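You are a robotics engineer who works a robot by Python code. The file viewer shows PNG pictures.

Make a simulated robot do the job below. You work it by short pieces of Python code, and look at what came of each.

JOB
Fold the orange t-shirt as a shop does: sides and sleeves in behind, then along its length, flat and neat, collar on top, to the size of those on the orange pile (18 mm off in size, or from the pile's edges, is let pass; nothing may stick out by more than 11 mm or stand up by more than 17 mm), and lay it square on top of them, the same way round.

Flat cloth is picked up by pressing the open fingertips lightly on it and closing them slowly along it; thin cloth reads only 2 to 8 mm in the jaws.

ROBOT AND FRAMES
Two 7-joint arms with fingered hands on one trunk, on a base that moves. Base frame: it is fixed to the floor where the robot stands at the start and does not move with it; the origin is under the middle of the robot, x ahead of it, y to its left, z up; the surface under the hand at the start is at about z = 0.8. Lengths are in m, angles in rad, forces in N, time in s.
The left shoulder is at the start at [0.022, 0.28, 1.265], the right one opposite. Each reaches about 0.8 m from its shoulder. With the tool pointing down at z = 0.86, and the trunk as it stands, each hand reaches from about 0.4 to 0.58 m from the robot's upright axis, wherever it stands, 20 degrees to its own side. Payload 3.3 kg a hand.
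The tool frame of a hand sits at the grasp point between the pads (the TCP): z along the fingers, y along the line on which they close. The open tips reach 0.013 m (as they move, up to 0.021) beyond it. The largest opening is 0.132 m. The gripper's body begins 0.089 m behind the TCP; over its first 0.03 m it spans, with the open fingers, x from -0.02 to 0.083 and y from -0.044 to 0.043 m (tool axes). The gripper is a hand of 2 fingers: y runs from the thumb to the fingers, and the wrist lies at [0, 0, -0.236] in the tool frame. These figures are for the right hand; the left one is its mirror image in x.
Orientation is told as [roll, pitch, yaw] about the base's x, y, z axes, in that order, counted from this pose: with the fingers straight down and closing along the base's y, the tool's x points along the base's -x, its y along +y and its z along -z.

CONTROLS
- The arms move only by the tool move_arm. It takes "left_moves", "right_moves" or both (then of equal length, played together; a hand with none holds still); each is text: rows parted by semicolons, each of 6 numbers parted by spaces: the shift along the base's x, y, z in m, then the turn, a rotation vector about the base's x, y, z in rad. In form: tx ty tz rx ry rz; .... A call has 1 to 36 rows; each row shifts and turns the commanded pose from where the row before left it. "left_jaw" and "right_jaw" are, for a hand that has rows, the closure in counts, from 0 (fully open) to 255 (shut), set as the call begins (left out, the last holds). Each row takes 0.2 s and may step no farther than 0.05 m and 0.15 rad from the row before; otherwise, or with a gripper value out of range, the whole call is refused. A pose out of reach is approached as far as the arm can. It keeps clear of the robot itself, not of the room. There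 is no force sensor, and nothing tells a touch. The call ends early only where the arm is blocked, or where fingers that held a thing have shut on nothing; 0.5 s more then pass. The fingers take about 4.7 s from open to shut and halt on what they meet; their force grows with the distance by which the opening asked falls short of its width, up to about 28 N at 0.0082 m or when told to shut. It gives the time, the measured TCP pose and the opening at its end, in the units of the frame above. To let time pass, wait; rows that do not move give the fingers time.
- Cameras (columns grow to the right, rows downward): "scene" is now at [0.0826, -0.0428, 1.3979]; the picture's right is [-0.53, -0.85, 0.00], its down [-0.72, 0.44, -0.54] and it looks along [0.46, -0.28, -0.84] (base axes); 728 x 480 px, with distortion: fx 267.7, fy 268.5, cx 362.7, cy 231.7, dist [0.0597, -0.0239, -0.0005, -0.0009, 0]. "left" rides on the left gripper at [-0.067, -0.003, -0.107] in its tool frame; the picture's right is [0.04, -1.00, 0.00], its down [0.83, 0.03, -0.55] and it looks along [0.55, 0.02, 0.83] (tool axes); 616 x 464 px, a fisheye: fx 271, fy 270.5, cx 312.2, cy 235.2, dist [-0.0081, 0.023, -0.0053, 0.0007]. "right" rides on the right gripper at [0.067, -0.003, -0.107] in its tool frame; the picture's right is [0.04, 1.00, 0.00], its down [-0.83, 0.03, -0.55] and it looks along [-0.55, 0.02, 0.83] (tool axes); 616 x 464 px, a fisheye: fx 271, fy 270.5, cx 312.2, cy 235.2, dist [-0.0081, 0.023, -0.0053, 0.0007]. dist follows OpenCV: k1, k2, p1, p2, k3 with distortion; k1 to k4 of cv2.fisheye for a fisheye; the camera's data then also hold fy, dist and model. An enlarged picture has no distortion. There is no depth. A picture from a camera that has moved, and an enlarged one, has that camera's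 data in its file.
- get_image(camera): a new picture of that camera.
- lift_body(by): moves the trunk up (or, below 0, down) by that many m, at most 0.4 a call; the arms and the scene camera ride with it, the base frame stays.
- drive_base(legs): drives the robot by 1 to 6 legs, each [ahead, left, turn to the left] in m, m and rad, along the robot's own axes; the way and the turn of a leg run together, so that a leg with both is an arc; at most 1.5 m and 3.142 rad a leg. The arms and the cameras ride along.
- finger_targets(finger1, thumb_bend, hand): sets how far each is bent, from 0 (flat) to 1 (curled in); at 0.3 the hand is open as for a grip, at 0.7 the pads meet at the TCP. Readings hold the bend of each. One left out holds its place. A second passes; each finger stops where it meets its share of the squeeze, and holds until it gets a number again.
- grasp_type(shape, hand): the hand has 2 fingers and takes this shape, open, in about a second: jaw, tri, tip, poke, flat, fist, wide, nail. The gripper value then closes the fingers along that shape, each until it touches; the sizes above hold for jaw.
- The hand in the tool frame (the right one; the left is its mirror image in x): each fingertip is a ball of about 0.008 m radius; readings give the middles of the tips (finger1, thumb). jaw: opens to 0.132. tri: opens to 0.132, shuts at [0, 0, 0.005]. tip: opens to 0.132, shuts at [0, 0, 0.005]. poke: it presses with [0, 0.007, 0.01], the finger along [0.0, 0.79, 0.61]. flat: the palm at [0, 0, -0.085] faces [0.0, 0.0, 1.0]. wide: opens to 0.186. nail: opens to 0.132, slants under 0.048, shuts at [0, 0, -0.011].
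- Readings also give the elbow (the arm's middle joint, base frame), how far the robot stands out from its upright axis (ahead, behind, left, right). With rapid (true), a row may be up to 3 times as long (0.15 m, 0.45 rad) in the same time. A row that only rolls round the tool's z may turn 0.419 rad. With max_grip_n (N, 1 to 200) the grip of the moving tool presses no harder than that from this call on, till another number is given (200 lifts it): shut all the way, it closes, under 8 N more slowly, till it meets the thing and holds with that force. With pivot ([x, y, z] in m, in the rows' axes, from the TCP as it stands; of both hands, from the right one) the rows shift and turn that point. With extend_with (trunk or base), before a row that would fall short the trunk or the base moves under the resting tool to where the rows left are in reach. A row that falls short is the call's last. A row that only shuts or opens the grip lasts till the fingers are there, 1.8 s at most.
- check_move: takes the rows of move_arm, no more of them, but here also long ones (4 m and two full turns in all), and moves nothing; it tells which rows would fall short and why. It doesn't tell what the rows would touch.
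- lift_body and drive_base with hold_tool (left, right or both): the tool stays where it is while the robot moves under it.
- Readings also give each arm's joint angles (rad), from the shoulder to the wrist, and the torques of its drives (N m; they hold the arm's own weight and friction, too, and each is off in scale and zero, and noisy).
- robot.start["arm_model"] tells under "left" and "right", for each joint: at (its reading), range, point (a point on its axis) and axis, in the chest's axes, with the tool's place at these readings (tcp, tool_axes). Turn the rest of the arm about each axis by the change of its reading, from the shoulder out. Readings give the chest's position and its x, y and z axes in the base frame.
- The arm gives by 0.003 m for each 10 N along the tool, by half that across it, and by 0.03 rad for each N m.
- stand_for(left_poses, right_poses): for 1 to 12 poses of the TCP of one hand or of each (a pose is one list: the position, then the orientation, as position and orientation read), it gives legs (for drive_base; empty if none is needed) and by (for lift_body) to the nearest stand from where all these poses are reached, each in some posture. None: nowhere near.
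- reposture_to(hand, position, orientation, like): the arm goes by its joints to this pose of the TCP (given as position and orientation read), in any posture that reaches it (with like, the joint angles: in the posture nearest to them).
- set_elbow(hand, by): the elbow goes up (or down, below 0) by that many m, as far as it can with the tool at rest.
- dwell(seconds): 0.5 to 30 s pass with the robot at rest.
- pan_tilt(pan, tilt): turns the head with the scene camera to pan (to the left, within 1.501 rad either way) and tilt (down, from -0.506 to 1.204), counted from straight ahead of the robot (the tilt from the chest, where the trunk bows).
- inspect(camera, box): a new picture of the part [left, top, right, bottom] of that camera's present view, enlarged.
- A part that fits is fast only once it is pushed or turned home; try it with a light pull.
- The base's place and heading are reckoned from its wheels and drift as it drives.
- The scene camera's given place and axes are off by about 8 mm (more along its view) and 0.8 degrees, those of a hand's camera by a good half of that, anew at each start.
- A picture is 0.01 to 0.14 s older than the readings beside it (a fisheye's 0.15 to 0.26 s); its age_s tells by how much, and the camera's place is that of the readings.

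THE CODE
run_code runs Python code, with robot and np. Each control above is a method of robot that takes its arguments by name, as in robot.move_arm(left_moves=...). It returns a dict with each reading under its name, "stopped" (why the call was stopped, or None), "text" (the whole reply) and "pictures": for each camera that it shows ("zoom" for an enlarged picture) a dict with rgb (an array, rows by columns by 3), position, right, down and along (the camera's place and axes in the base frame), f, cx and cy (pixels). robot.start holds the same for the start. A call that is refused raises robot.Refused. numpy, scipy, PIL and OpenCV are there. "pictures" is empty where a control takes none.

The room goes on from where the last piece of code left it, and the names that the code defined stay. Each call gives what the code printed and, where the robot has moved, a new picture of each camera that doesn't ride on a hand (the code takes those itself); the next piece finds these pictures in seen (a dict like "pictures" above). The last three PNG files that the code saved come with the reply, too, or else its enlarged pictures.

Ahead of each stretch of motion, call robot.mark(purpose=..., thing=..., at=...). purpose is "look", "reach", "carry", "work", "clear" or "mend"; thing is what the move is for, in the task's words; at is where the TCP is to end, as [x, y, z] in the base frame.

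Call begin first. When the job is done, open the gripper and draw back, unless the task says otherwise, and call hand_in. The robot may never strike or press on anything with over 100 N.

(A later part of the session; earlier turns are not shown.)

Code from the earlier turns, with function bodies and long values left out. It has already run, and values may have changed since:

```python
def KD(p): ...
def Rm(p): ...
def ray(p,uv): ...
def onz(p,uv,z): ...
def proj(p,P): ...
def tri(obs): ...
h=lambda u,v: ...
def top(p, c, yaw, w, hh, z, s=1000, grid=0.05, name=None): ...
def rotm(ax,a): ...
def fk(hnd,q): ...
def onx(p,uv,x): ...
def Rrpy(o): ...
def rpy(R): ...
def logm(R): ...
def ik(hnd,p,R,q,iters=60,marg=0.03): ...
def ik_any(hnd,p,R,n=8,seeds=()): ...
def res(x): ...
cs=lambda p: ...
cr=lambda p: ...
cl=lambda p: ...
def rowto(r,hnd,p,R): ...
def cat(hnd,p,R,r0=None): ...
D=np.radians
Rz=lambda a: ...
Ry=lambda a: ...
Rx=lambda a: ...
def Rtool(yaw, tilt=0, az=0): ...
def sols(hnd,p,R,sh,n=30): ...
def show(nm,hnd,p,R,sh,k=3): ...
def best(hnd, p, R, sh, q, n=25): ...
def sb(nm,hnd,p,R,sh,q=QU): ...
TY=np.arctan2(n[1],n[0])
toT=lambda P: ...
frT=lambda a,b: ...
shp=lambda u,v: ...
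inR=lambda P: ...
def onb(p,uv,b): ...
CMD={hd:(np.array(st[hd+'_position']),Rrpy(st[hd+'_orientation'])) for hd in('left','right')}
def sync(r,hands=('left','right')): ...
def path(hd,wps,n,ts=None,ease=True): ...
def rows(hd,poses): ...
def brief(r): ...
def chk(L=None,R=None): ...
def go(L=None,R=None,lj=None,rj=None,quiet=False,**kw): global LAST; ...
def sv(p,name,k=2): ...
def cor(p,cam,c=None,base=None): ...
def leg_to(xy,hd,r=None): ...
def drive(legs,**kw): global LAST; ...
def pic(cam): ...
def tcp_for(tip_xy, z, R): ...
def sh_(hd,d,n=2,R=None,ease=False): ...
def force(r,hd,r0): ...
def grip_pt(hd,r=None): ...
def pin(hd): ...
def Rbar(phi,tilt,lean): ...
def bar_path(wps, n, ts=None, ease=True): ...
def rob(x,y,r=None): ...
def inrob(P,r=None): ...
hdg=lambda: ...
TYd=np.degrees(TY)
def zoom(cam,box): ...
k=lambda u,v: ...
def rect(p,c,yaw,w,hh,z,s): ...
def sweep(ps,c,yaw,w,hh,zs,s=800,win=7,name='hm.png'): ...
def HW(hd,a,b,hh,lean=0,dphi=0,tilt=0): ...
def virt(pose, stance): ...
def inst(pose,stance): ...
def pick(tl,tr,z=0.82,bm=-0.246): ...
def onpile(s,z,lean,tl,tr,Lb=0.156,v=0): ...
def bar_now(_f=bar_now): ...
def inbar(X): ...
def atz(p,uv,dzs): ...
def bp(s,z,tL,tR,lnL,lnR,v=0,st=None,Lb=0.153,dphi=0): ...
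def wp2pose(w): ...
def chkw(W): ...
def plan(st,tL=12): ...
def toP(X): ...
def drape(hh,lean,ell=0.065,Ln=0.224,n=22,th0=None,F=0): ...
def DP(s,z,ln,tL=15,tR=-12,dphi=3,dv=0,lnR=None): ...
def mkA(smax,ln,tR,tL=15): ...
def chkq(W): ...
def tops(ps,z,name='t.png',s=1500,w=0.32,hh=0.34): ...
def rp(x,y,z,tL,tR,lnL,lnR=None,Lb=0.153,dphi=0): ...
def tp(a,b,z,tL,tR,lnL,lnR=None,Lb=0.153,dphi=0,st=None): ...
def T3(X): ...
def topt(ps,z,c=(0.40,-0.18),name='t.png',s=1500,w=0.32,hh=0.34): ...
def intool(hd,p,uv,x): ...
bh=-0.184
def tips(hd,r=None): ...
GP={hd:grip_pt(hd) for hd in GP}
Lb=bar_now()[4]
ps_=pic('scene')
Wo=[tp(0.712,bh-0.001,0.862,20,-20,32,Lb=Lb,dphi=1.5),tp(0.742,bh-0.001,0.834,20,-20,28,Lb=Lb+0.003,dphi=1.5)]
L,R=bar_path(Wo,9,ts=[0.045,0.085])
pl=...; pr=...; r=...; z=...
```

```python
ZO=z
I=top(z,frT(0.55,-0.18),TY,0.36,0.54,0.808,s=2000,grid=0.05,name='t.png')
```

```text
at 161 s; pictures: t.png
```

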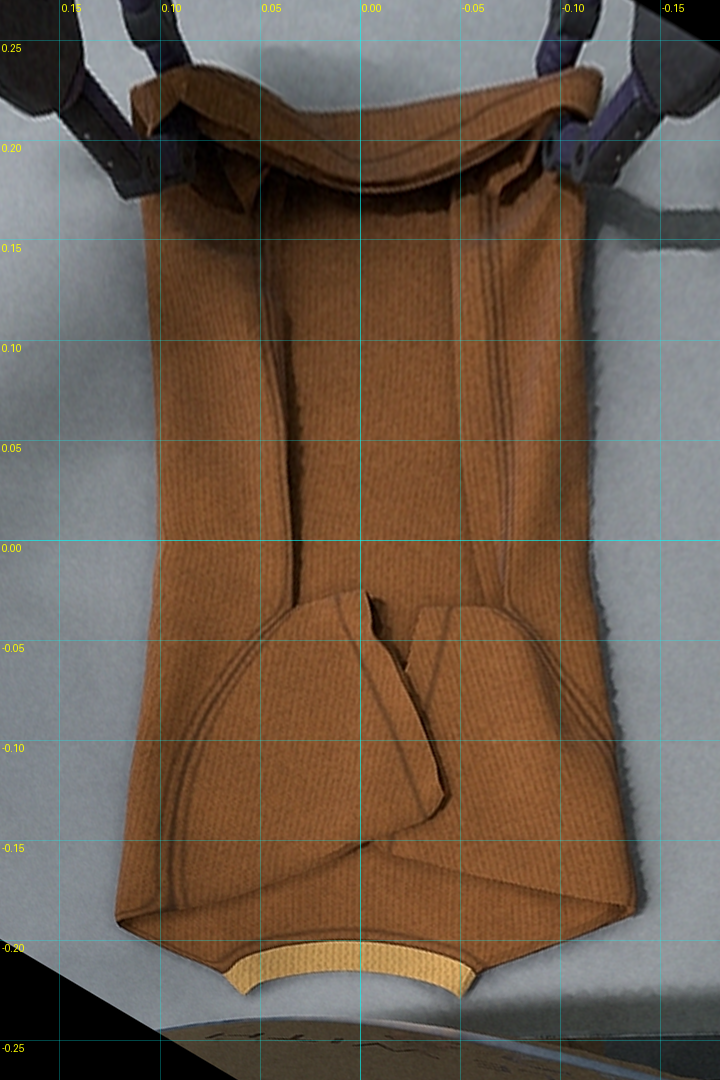

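```python
Wr=[tp(0.768,bh-0.001,0.842,20,-20,35,Lb=Lb+0.003,dphi=1.5),tp(0.797,bh-0.001,0.850,20,-20,42,Lb=Lb+0.008,dphi=1),tp(0.785,bh,0.89,21,-21,38,Lb=0.19),tp(0.62,bh,0.94,25,-25,8,Lb=0.22)]
L,R=bar_path(Wr,19,ts=np.cumsum([1.0,0.8,0.55,1.3]))
if chk(L,R):
    robot.mark(purpose='clear',thing='hem of the orange t-shirt',at=[float(v) for v in Wr[-1][:3]])
    r=go(L,R,175,175)
    GP={hd:np.array([0,0,0.005]) for hd in GP}
    pl=pic('left');pr=pic('right');sv(pl,'l.png',2);sv(pr,'r.png',2);z=zoom('scene',[140,150,430,450]);sv(z,'z.png',2)
```

```text
every row is in reach
left fingertips at the last pose, as now bent (base frame): [[0.535, -0.31, 0.938], [0.549, -0.316, 0.94]]
right fingertips at the last pose, as now bent (base frame): [[0.447, -0.512, 0.939], [0.462, -0.519, 0.942]]
t 165.1 stopped None base [0.089, -0.2281, -0.394] chest [0.1041, -0.235, 1.1266]
  left [0.5473, -0.3132, 0.9442] T [ 0.6264 -0.0725] err [ 0.0007 -0.0001 -0.0001] 0.002 gap 0.0428 
     q [1.824, 0.48, -1.491, 1.625, -1.269, 0.237, -0.377] tau [14.32, -1.4, 6.97, -0.51, 0.65, 0.15, 0.05] 
     tips [[0.0003, 0.029, 0.0046], [-0.0003, -0.03, 0.0032]] [0.58, 0.57]
  right [0.4529, -0.5171, 0.9457] T [ 0.6199 -0.2971] err [ 0.0004 -0.0005 -0.0002] 0.006 gap 0.0416 
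     q [1.869, 0.586, -1.546, 1.731, -1.23, 0.264, -0.337] tau [13.68, -1.8, 5.37, -0.9, 0.53, 0.05, -0.02] 
     tips [[0.0001, 0.0285, 0.0052], [0.0002, -0.0289, 0.0055]] [0.57, 0.57]
at 165 s; pictures: scene, l.png, r.png, z.png
```

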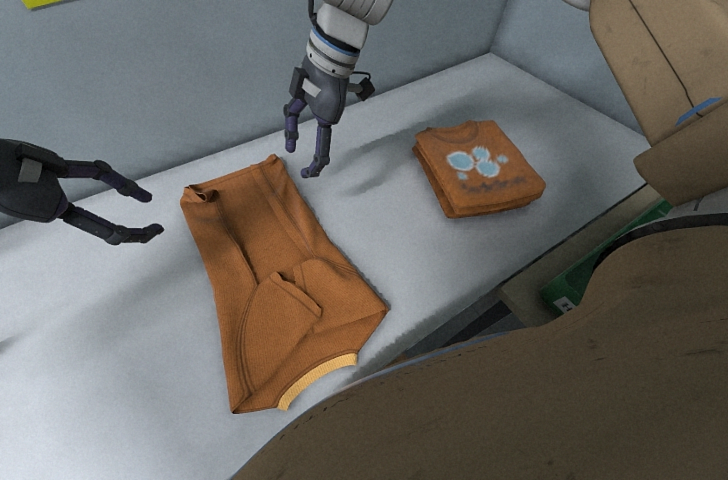

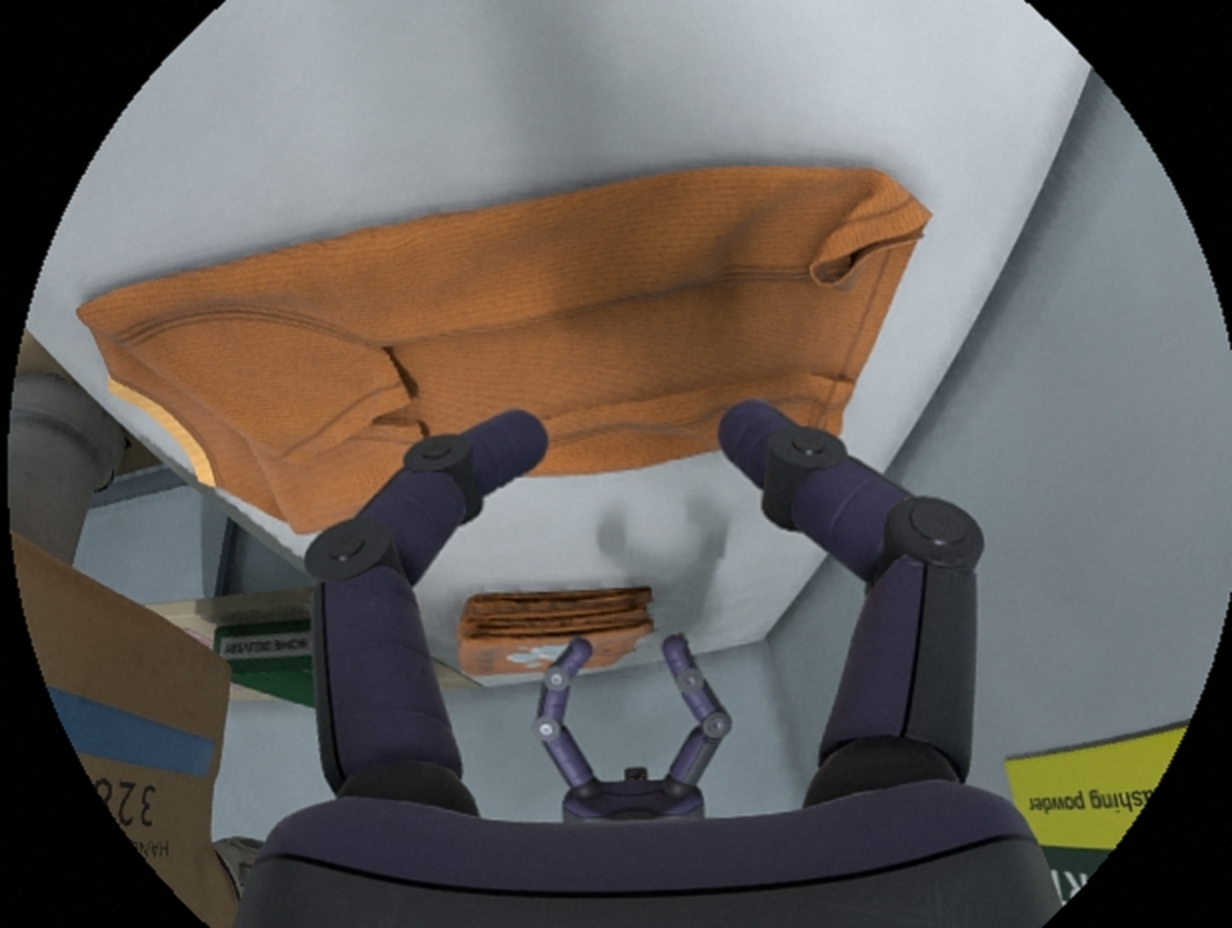

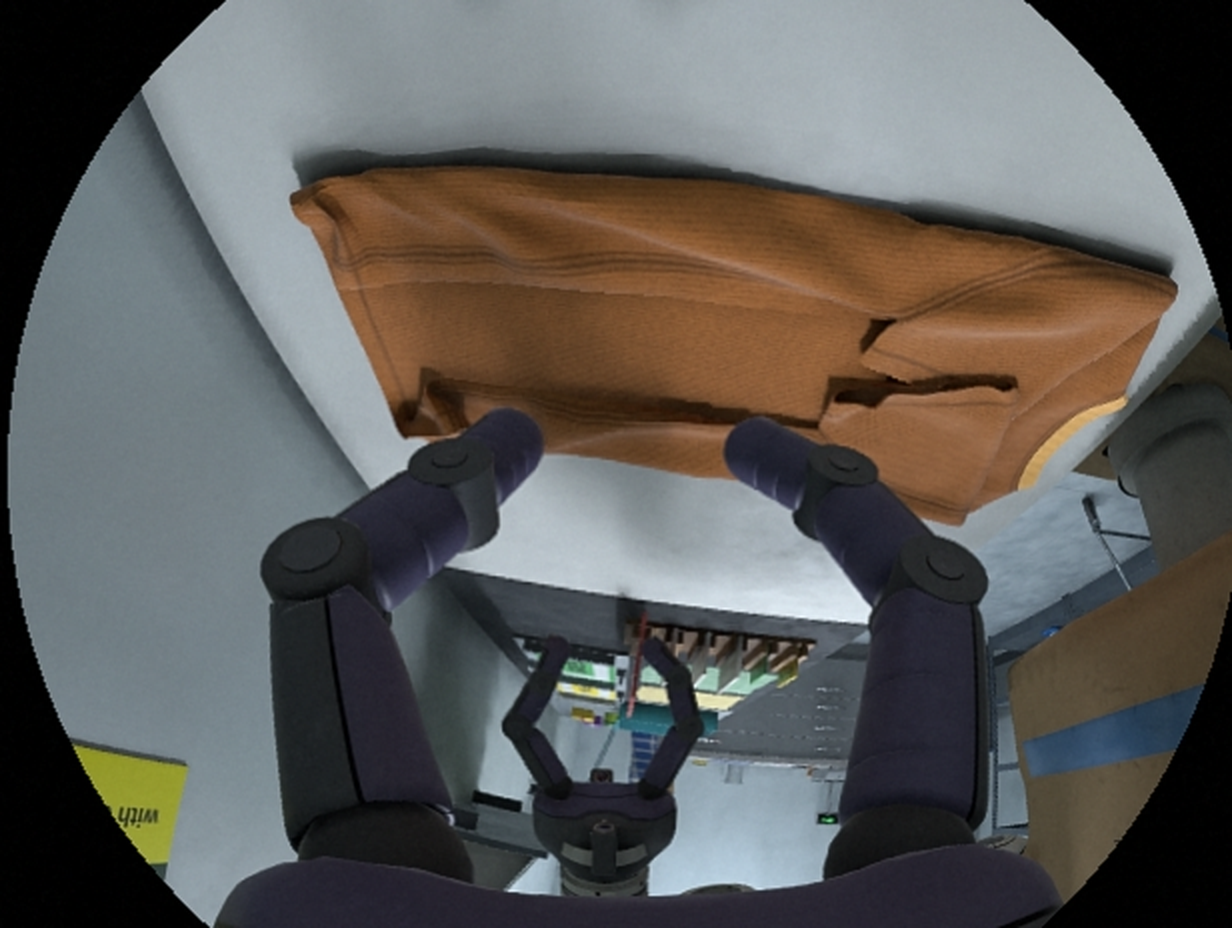

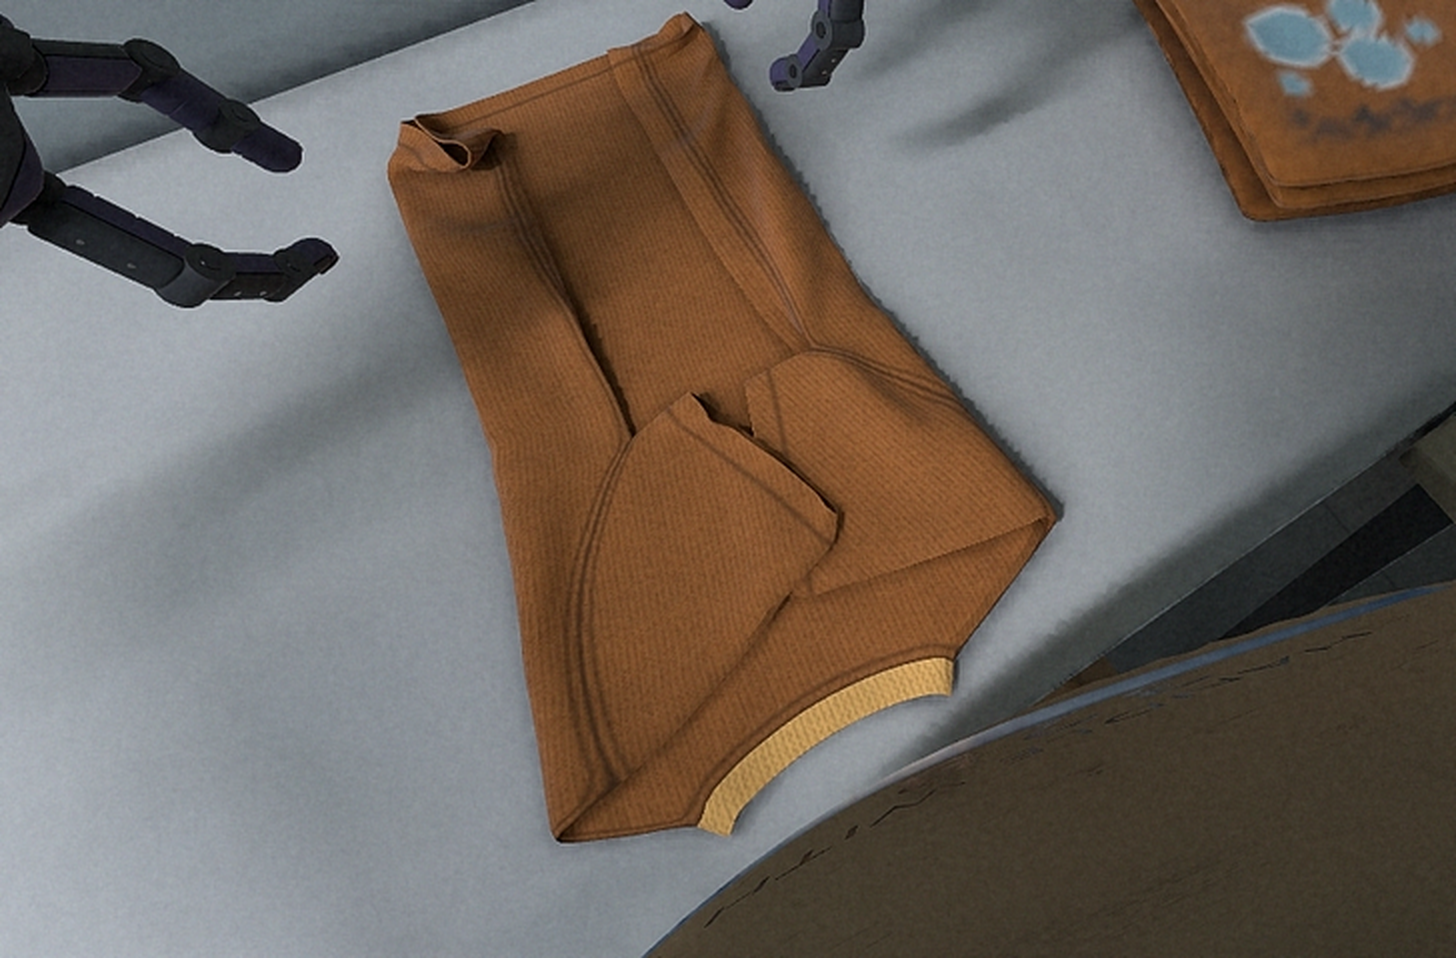

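```python
ZO=z;LO=pl;RO=pr
zl=zoom('left',[380,70,480,170]);sv(zl,'zl.png',2)
zr=zoom('right',[395,115,595,270]);sv(zr,'zr.png',2)
top(z,frT(0.57,-0.18),TY,0.36,0.54,0.808,s=2000,grid=0.05,name='t.png')
for nm,obs in(('Lsl tip',[(z,h(838,518)),(pr,h(1012,392))]),('Lsl low',[(z,h(694,394)),(pr,h(832,402))]),('Rsl low',[(z,h(746,380)),(pr,h(862,356))]),('L armpit',[(z,h(632,440)),(pl,h(386,347))]),('R armpit',[(z,h(812,350)),(pr,h(893,319))]),
 ('L hemcorner',[(z,h(401,123)),(pl,h(931,214))]),('L curl',[(z,h(468,167)),(pl,h(815,272))]),('R hemcorner',[(z,h(683,13)),(pr,h(291,198))]),('R flap corner',[(z,h(608,50)),(pl,h(855,384))]),('shL',[(z,h(558,841)),(pl,h(78,312))]),('shR',[(z,h(1054,516)),(pr,h(1176,288))])):
    X,e=tri(obs);print(nm,np.round(T3(X),3),e)
```

```text
Lsl tip [ 0.421 -0.222  0.817] [0.0007, 0.0007]
Lsl low [ 0.521 -0.185  0.818] [0.0005, 0.0005]
Rsl low [ 0.516 -0.214  0.811] [0.0022, 0.0022]
L armpit [ 0.517 -0.147  0.81 ] [0.0008, 0.0008]
R armpit [ 0.512 -0.251  0.818] [0.0006, 0.0006]
L hemcorner [ 0.795 -0.091  0.822] [0.0015, 0.0015]
L curl [ 0.732 -0.121  0.828] [0.0003, 0.0003]
R hemcorner [ 0.805 -0.287  0.818] [0.0016, 0.0016]
R flap corner [ 0.795 -0.228  0.818] [0.0021, 0.0021]
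shL [ 0.359 -0.062  0.813] [0.0003, 0.0003]
shR [ 0.367 -0.318  0.812] [0.001, 0.001]
at 165 s; pictures: zl.png, zr.png, t.png
```

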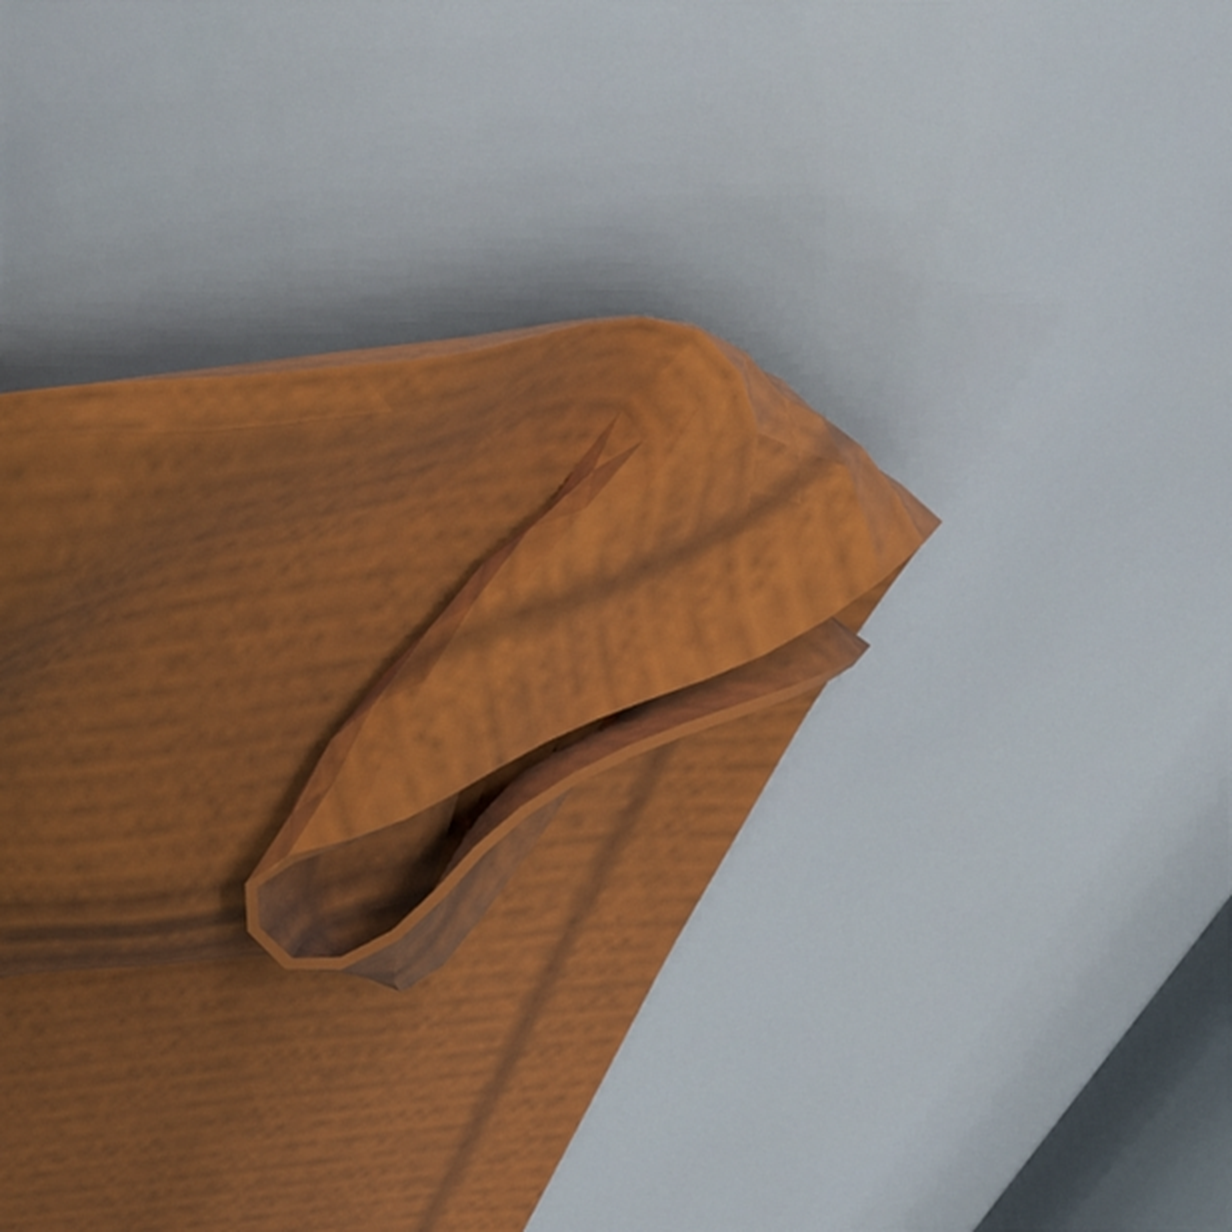

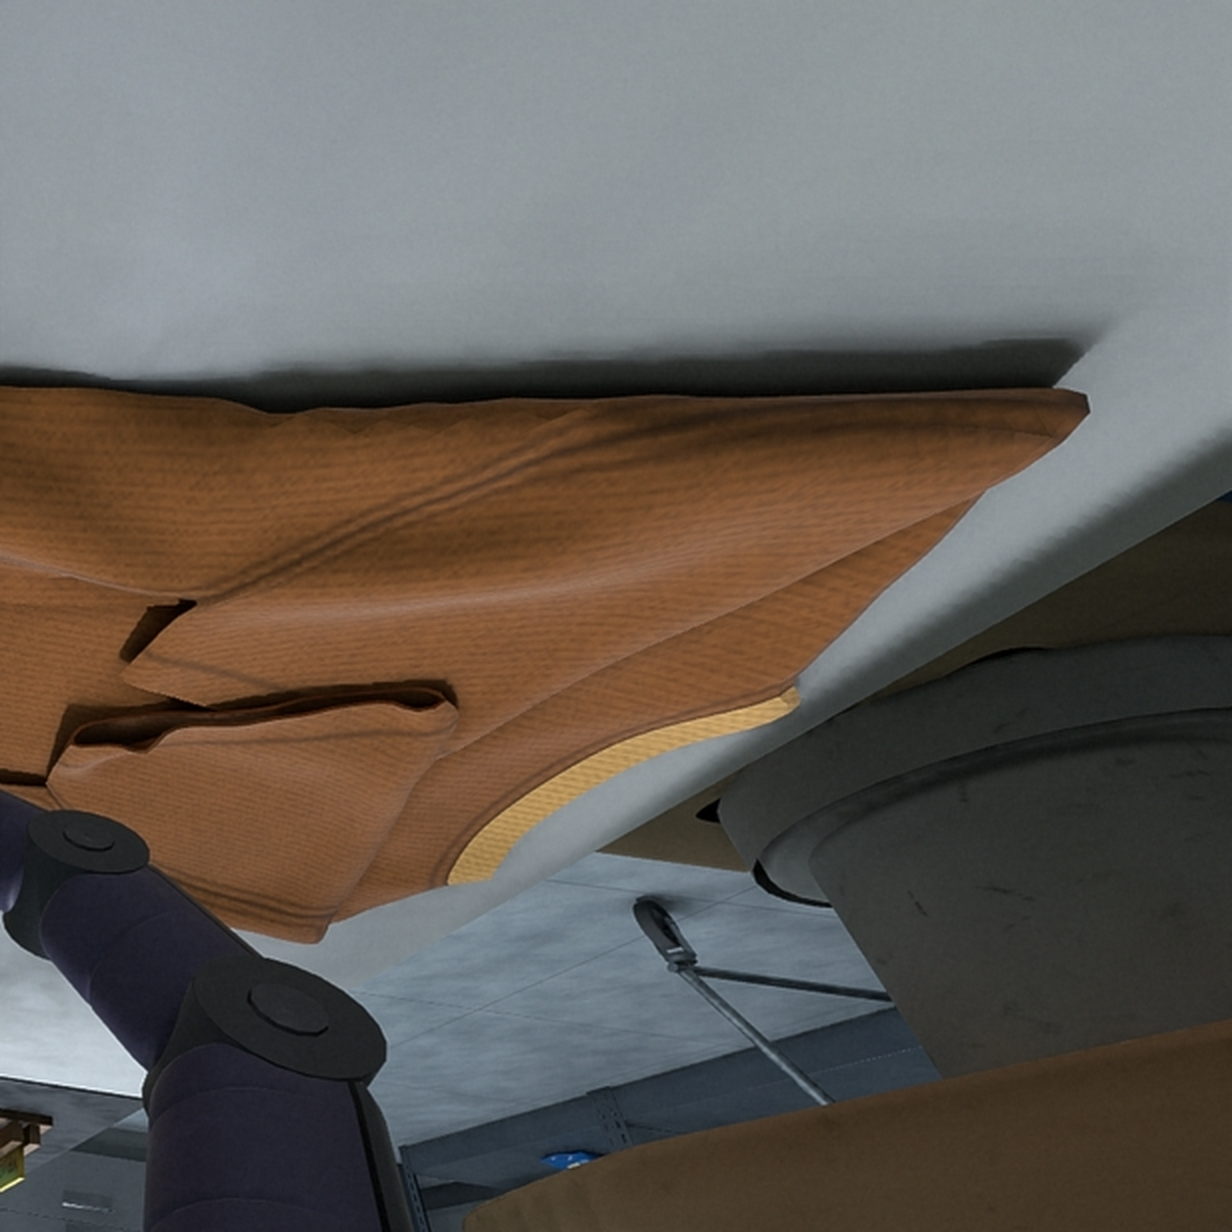

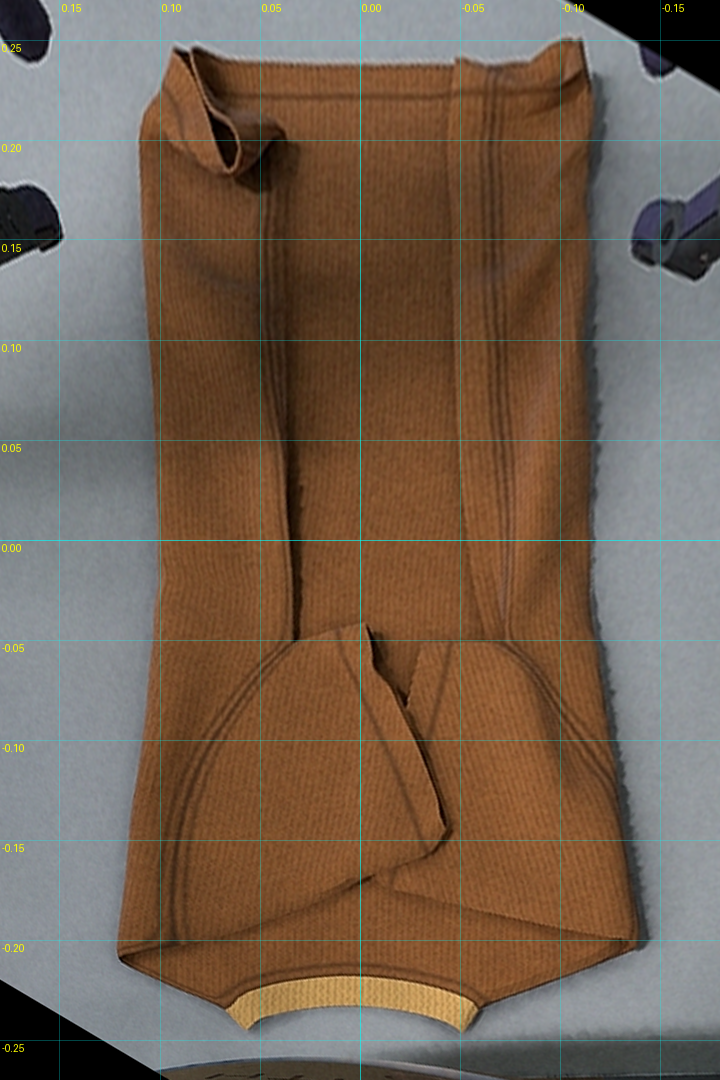

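```python
def hp(hd,a,v,z,tilt,lean=0,yaw=0,gp=None):
    # pose of one hand with its pinch point at table (a, b=-0.18+v, z); tilt>0 points the fingers to the robot's right
    R=Rbar(TYd-90+yaw,tilt,lean);g=GP[hd] if gp is None else gp
    return (np.r_[frT(a,v-0.18),z]-R@g,R)
def cq(L=None,R=None):
    kw={}
    if L:kw['left_moves']=rows('left',L)
    if R:kw['right_moves']=rows('right',R)
    t=robot.check_move(**kw)['text'];return ' | '.join(l[:170] for l in t.split('\n') if 'fingertips' not in l)
for t in(15,25,35):
    L=[hp('left',0.465,0.02,0.87,t),hp('left',0.465,0.005,0.82,t),hp('left',0.475,0.07,0.92,t+10),hp('left',0.475,0.07,0.92,t+10),hp('left',0.486,-0.02,0.83,t,yaw=12),hp('left',0.40,0.07,0.82,t)]
    R=[hp('right',0.5,-0.12,0.9,-t),hp('right',0.5,-0.12,0.9,-t),hp('right',0.455,-0.045,0.82,-t),hp('right',0.477,0.03,0.83,-t,yaw=-14),hp('right',0.5,-0.14,0.9,-t),hp('right',0.40,-0.07,0.82,-t)]
    print(t,cq(L,R))
```

```text
15 every row is in reach
25 every row is in reach
35 every row is in reach
at 165 s; pictures: scene
```

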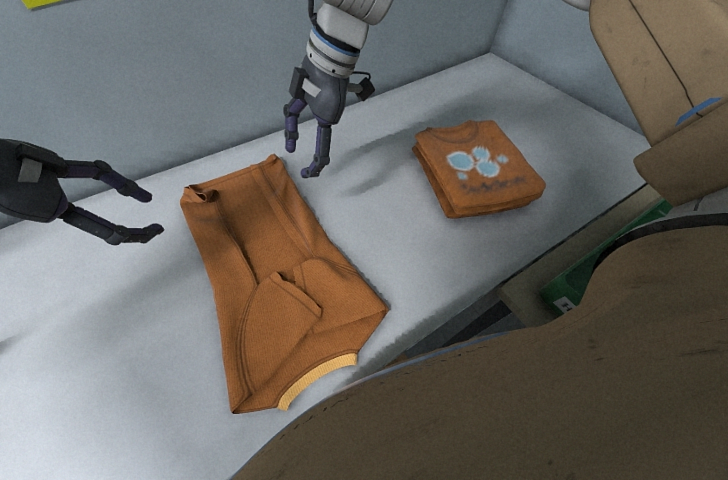

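```python
L=path('left',[hp('left',0.50,0.04,0.885,25),hp('left',0.466,0.008,0.835,24)],11,ts=[1.4,2.2])
R=path('right',[hp('right',0.47,-0.115,0.885,-25)],11)
robot.mark(purpose='reach',thing='left sleeve of the orange t-shirt',at=[*map(float,frT(0.466,-0.172)),0.82])
r0=go(L,R,187,187)
L=path('left',[hp('left',0.466,0.008,0.8168,24)],4)
r=go(L)
print(tips('left'),force(r,'left',r0))
pl=pic('left');sv(pl,'l.png',2);zl=zoom('left',[215,140,415,300]);sv(zl,'zl.png',2)
```

```text
t 168.1 stopped None base [0.089, -0.2281, -0.394] chest [0.1029, -0.2353, 1.1273]
  left [0.3615, -0.3403, 0.8392] T [ 0.4663 -0.1705] err [ 0.     -0.0006 -0.0004] 0.004 gap 0.0356 
     q [1.599, 0.246, -1.569, 2.059, -1.168, -0.112, 0.204] tau [12.79, -0.83, 6.95, 0.35, 0.63, 0.04, 0.07] 
     tips [[0.0002, 0.0254, 0.0056], [0.0004, -0.025, 0.0051]] [0.6, 0.59]
  right [0.3151, -0.4589, 0.889] T [ 0.4703 -0.2978] err [ 0.     -0.0008 -0.0005] 0.005 gap 0.0348 
     q [1.712, 0.737, -1.48, 2.347, -1.19, 0.12, 0.113] tau [10.7, -0.93, 4.63, -0.63, 0.59, -0.06, 0.01] 
     tips [[0.0004, 0.0245, 0.0054], [0.0004, -0.026, 0.0049]] [0.59, 0.59]
t 169.8 stopped None base [0.089, -0.2281, -0.394] chest [0.103, -0.2353, 1.1261]
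  left [0.3616, -0.3404, 0.8209] T [ 0.4664 -0.1706] err [ 0.0001 -0.0007 -0.0005] 0.004 gap 0.0356 
     q [1.573, 0.244, -1.616, 2.042, -1.129, -0.148, 0.169] tau [13.11, -0.69, 7.29, 0.09, 0.63, 0.03, 0.03] 
     tips [[0.0002, 0.0254, 0.0056], [0.0004, -0.025, 0.0051]] [0.6, 0.59]
  right [0.3152, -0.4589, 0.8891] T [ 0.4704 -0.2978] err [ 0.0001 -0.0008 -0.0004] 0.004 gap 0.0348 
     q [1.717, 0.737, -1.478, 2.347, -1.192, 0.124, 0.115] tau [10.37, -0.84, 4.74, -0.16, 0.54, -0.06, 0.05] 
     tips [[0.0004, 0.0245, 0.0054], [0.0004, -0.026, 0.0049]] [0.59, 0.59]
[[0.441, -0.173, 0.8159], [0.4914, -0.173, 0.8164]] [-0.1266 -0.4915 -1.2243]
at 170 s; pictures: scene, l.png, zl.png
```

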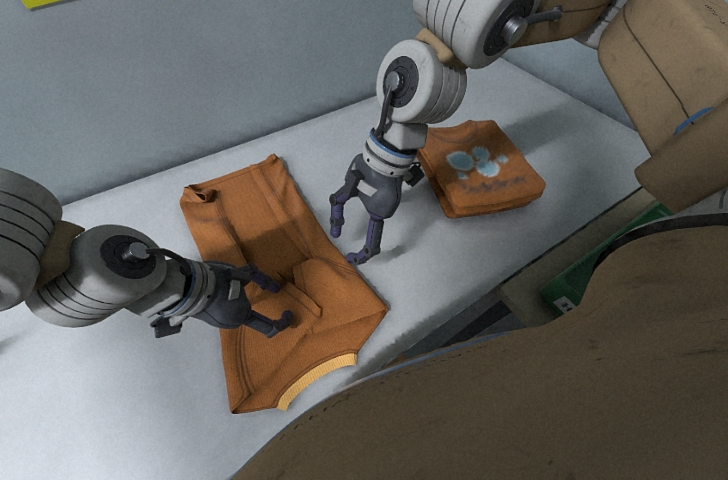

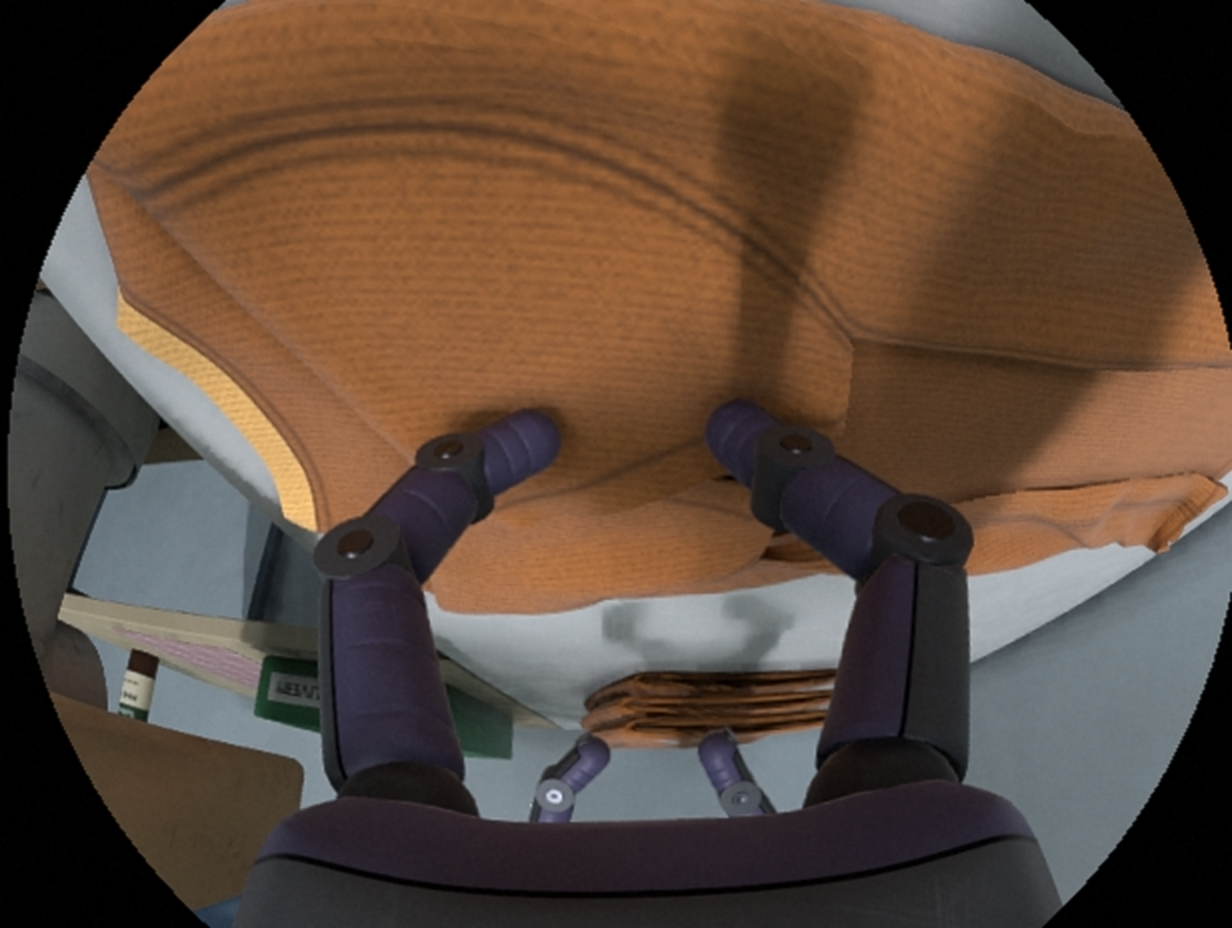

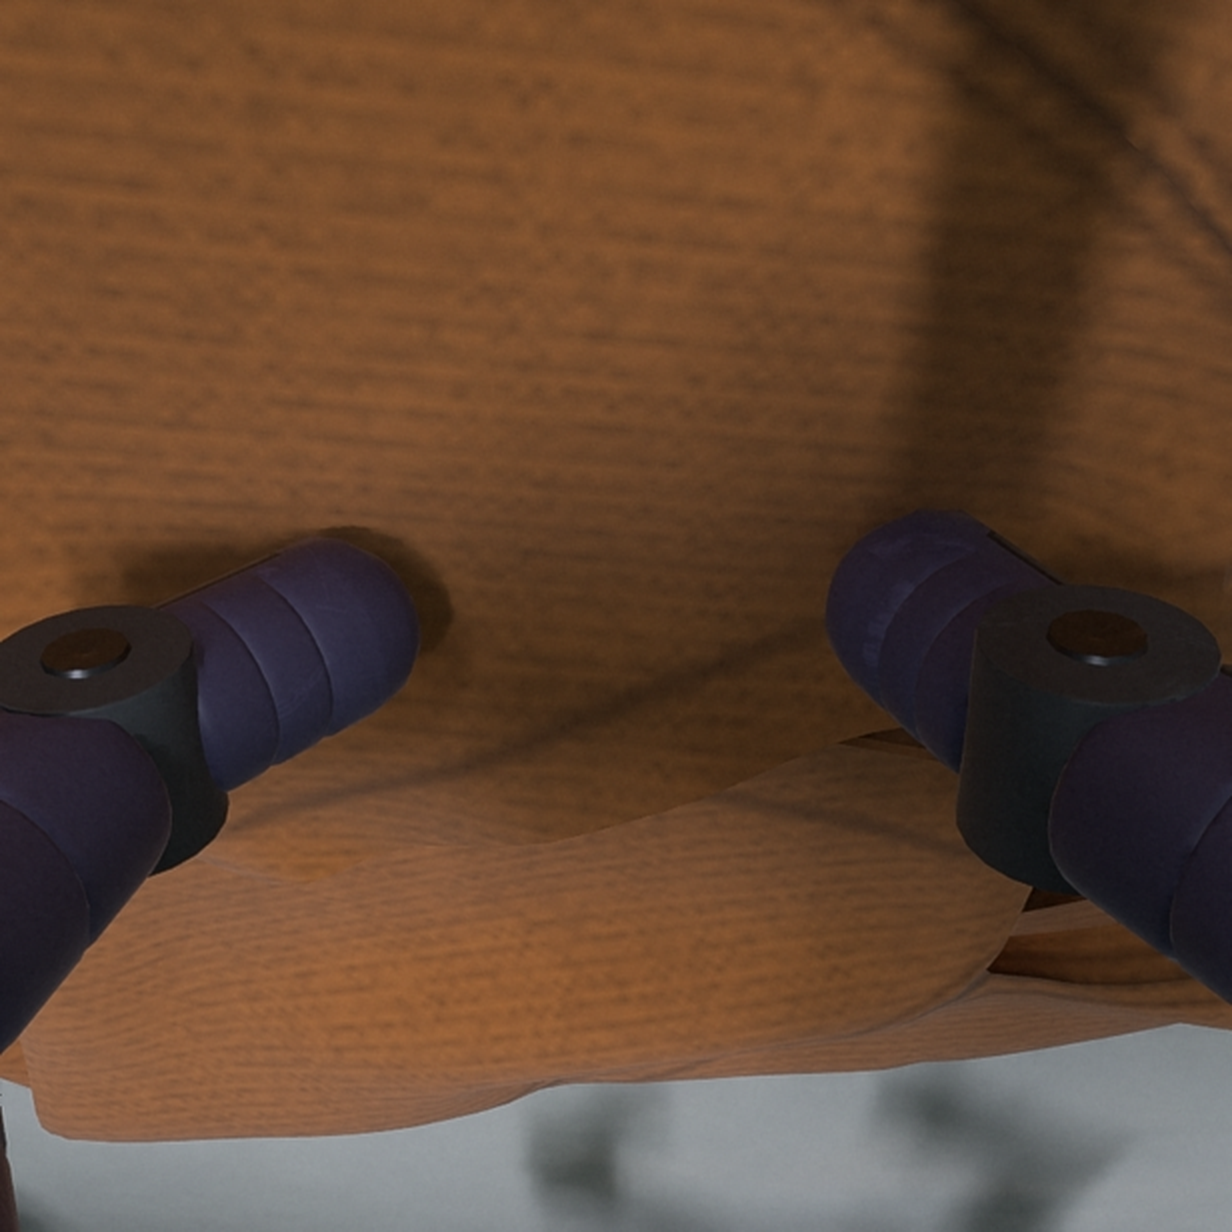

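```python
L=path('left',[hp('left',0.466,0.008,0.8147,24)],1)
r=go(L,quiet=True);print(tips('left'),force(r,'left',r0),r['left_fingertips'])
zl=zoom('left',[215,140,415,300]);sv(zl,'zl.png',1)
robot.mark(purpose='work',thing='left sleeve of the orange t-shirt: pinch and lift',at=[*map(float,frT(0.475,-0.11)),0.92])
r=go([CMD['left']]*8,None,255)
print(tips('left'),force(r,'left',r0))
pl=pic('left');sv(pl,'l.png',2);pr=pic('right');sv(pr,'r.png',2)
```

```text
[[0.4414, -0.172, 0.8141], [0.492, -0.1727, 0.8145]] [-0.2557  0.467   0.9096] [[-0.0004, 0.0256, 0.0052], [0.0004, -0.025, 0.0051]]
t 174.0 stopped None base [0.089, -0.2281, -0.394] chest [0.103, -0.2353, 1.1261]
  left [0.3626, -0.3404, 0.8193] T [ 0.4673 -0.1702] err [ 0.0011 -0.0007  0.    ] 0.003 gap 0.0 
     q [1.569, 0.246, -1.618, 2.037, -1.126, -0.15, 0.162] tau [12.59, -0.84, 6.83, 0.21, 0.56, 0.03, 0.08] 
     tips [[0.0005, 0.0099, 0.006], [-0.0002, -0.0053, 0.0064]] [0.69, 0.7]
  right [0.3152, -0.4589, 0.8891] T [ 0.4704 -0.2978] err [ 0.0001 -0.0008 -0.0004] 0.004 gap 0.0348 
     q [1.717, 0.737, -1.478, 2.347, -1.192, 0.124, 0.115] tau [10.74, -1.07, 4.52, -0.41, 0.55, -0.04, 0.01] 
     tips [[0.0004, 0.0245, 0.0054], [0.0004, -0.026, 0.0049]] [0.59, 0.59]
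[[0.4574, -0.1731, 0.814], [0.4726, -0.1726, 0.8134]] [-0.1543  0.0607  0.5948]
at 174 s; pictures: scene, zl.png, l.png, r.png
```

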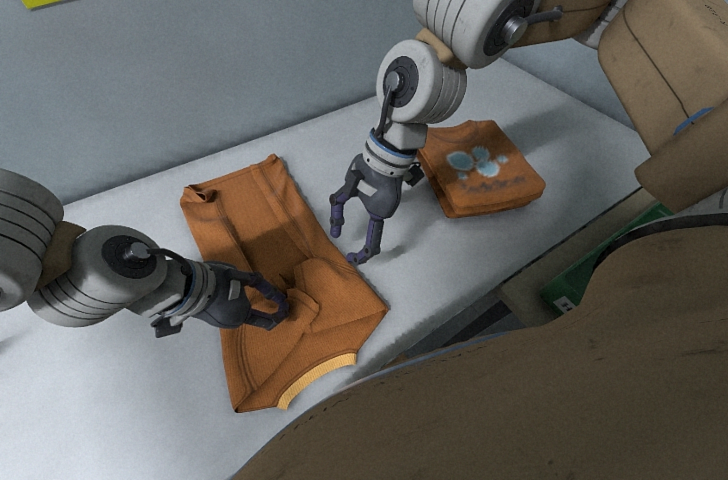

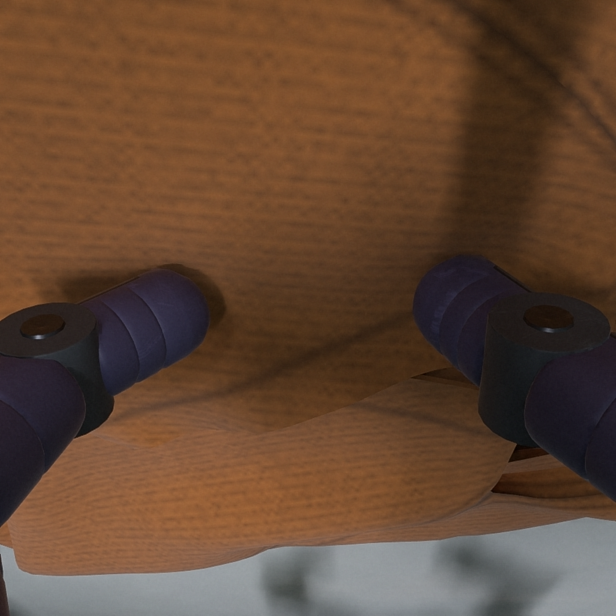

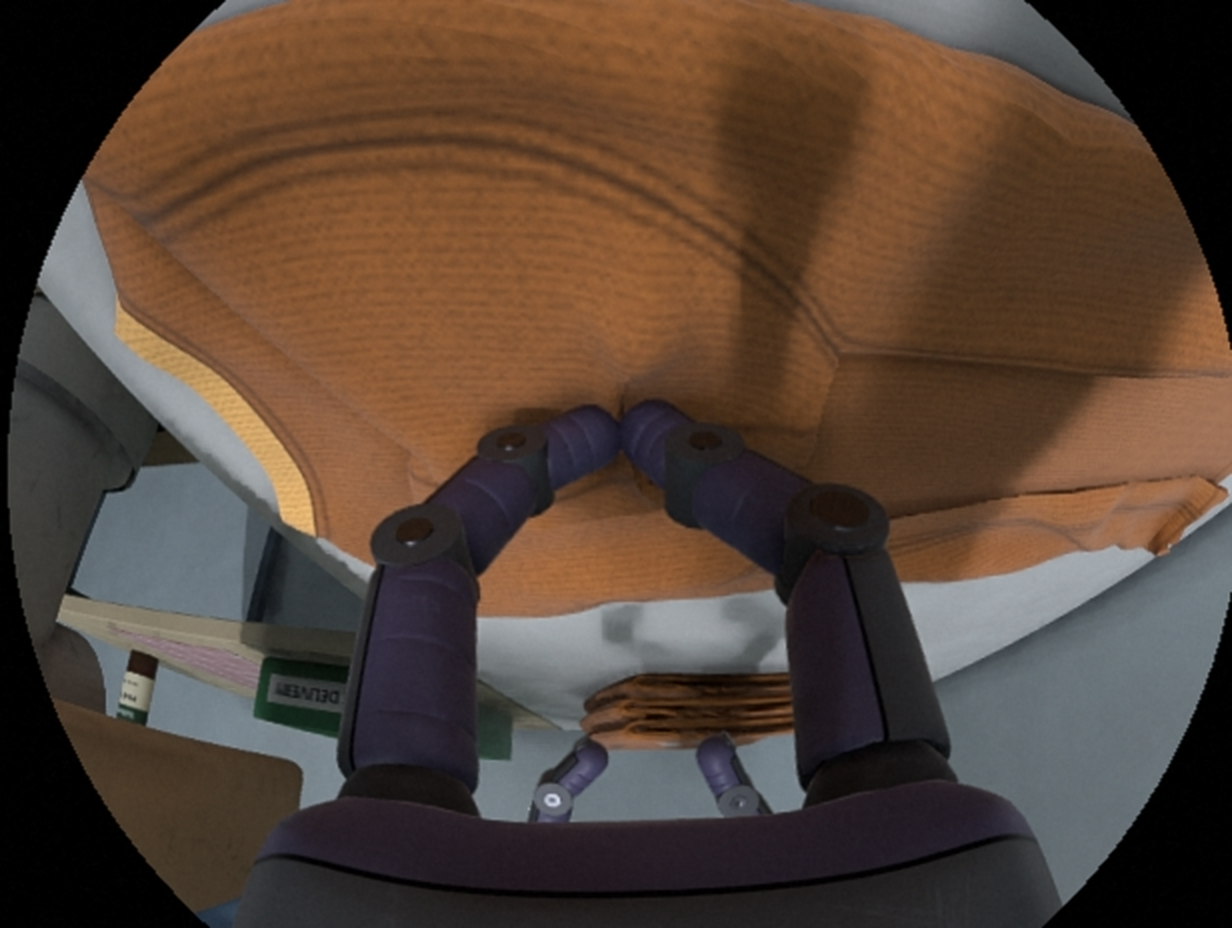

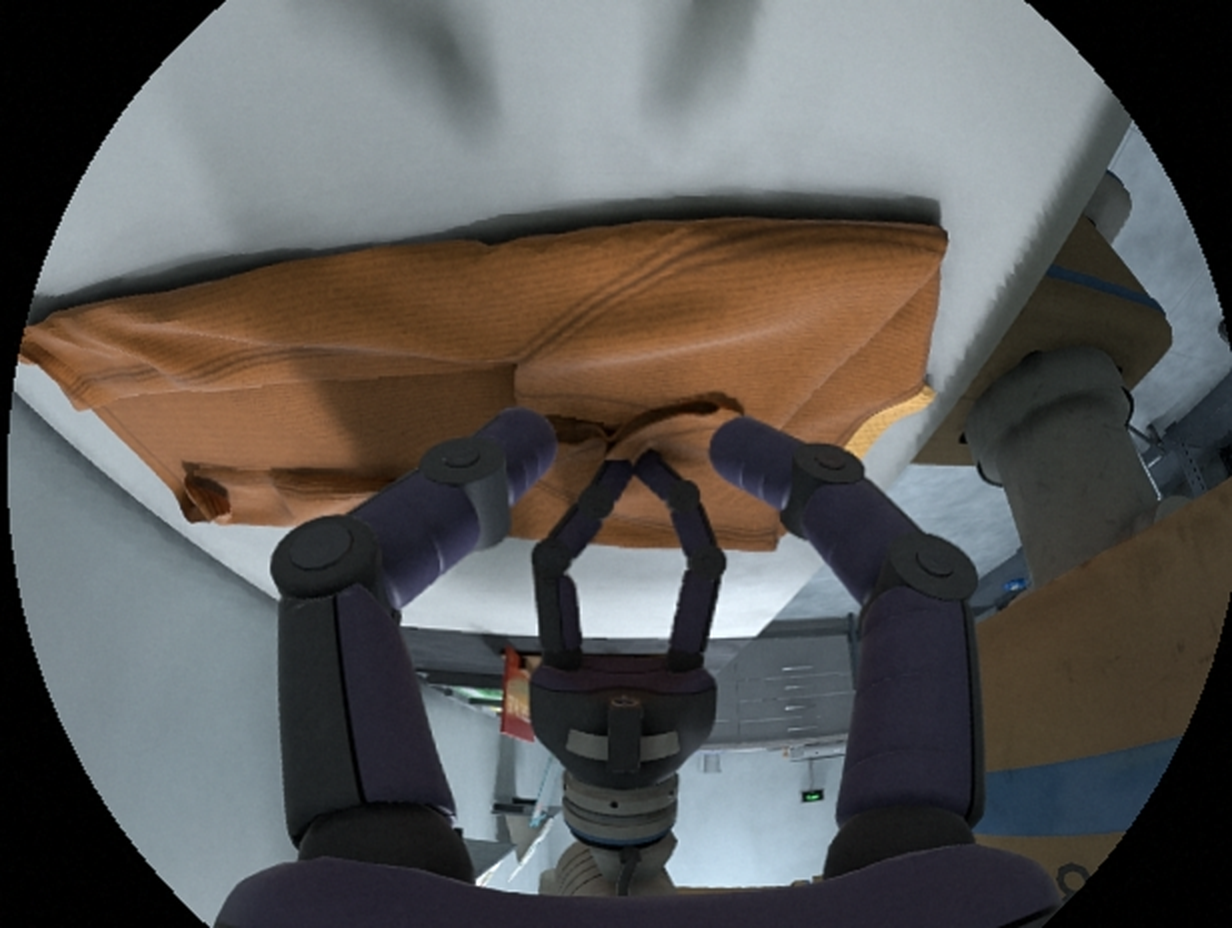

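```python
zl=zoom('left',[265,170,365,270]);sv(zl,'zl.png',2);zr=zoom('right',[265,175,385,265]);sv(zr,'zr.png',2);z=zoom('scene',[240,255,340,345]);sv(z,'z.png',2)
```

```text
at 174 s; pictures: zl.png, zr.png, z.png
```

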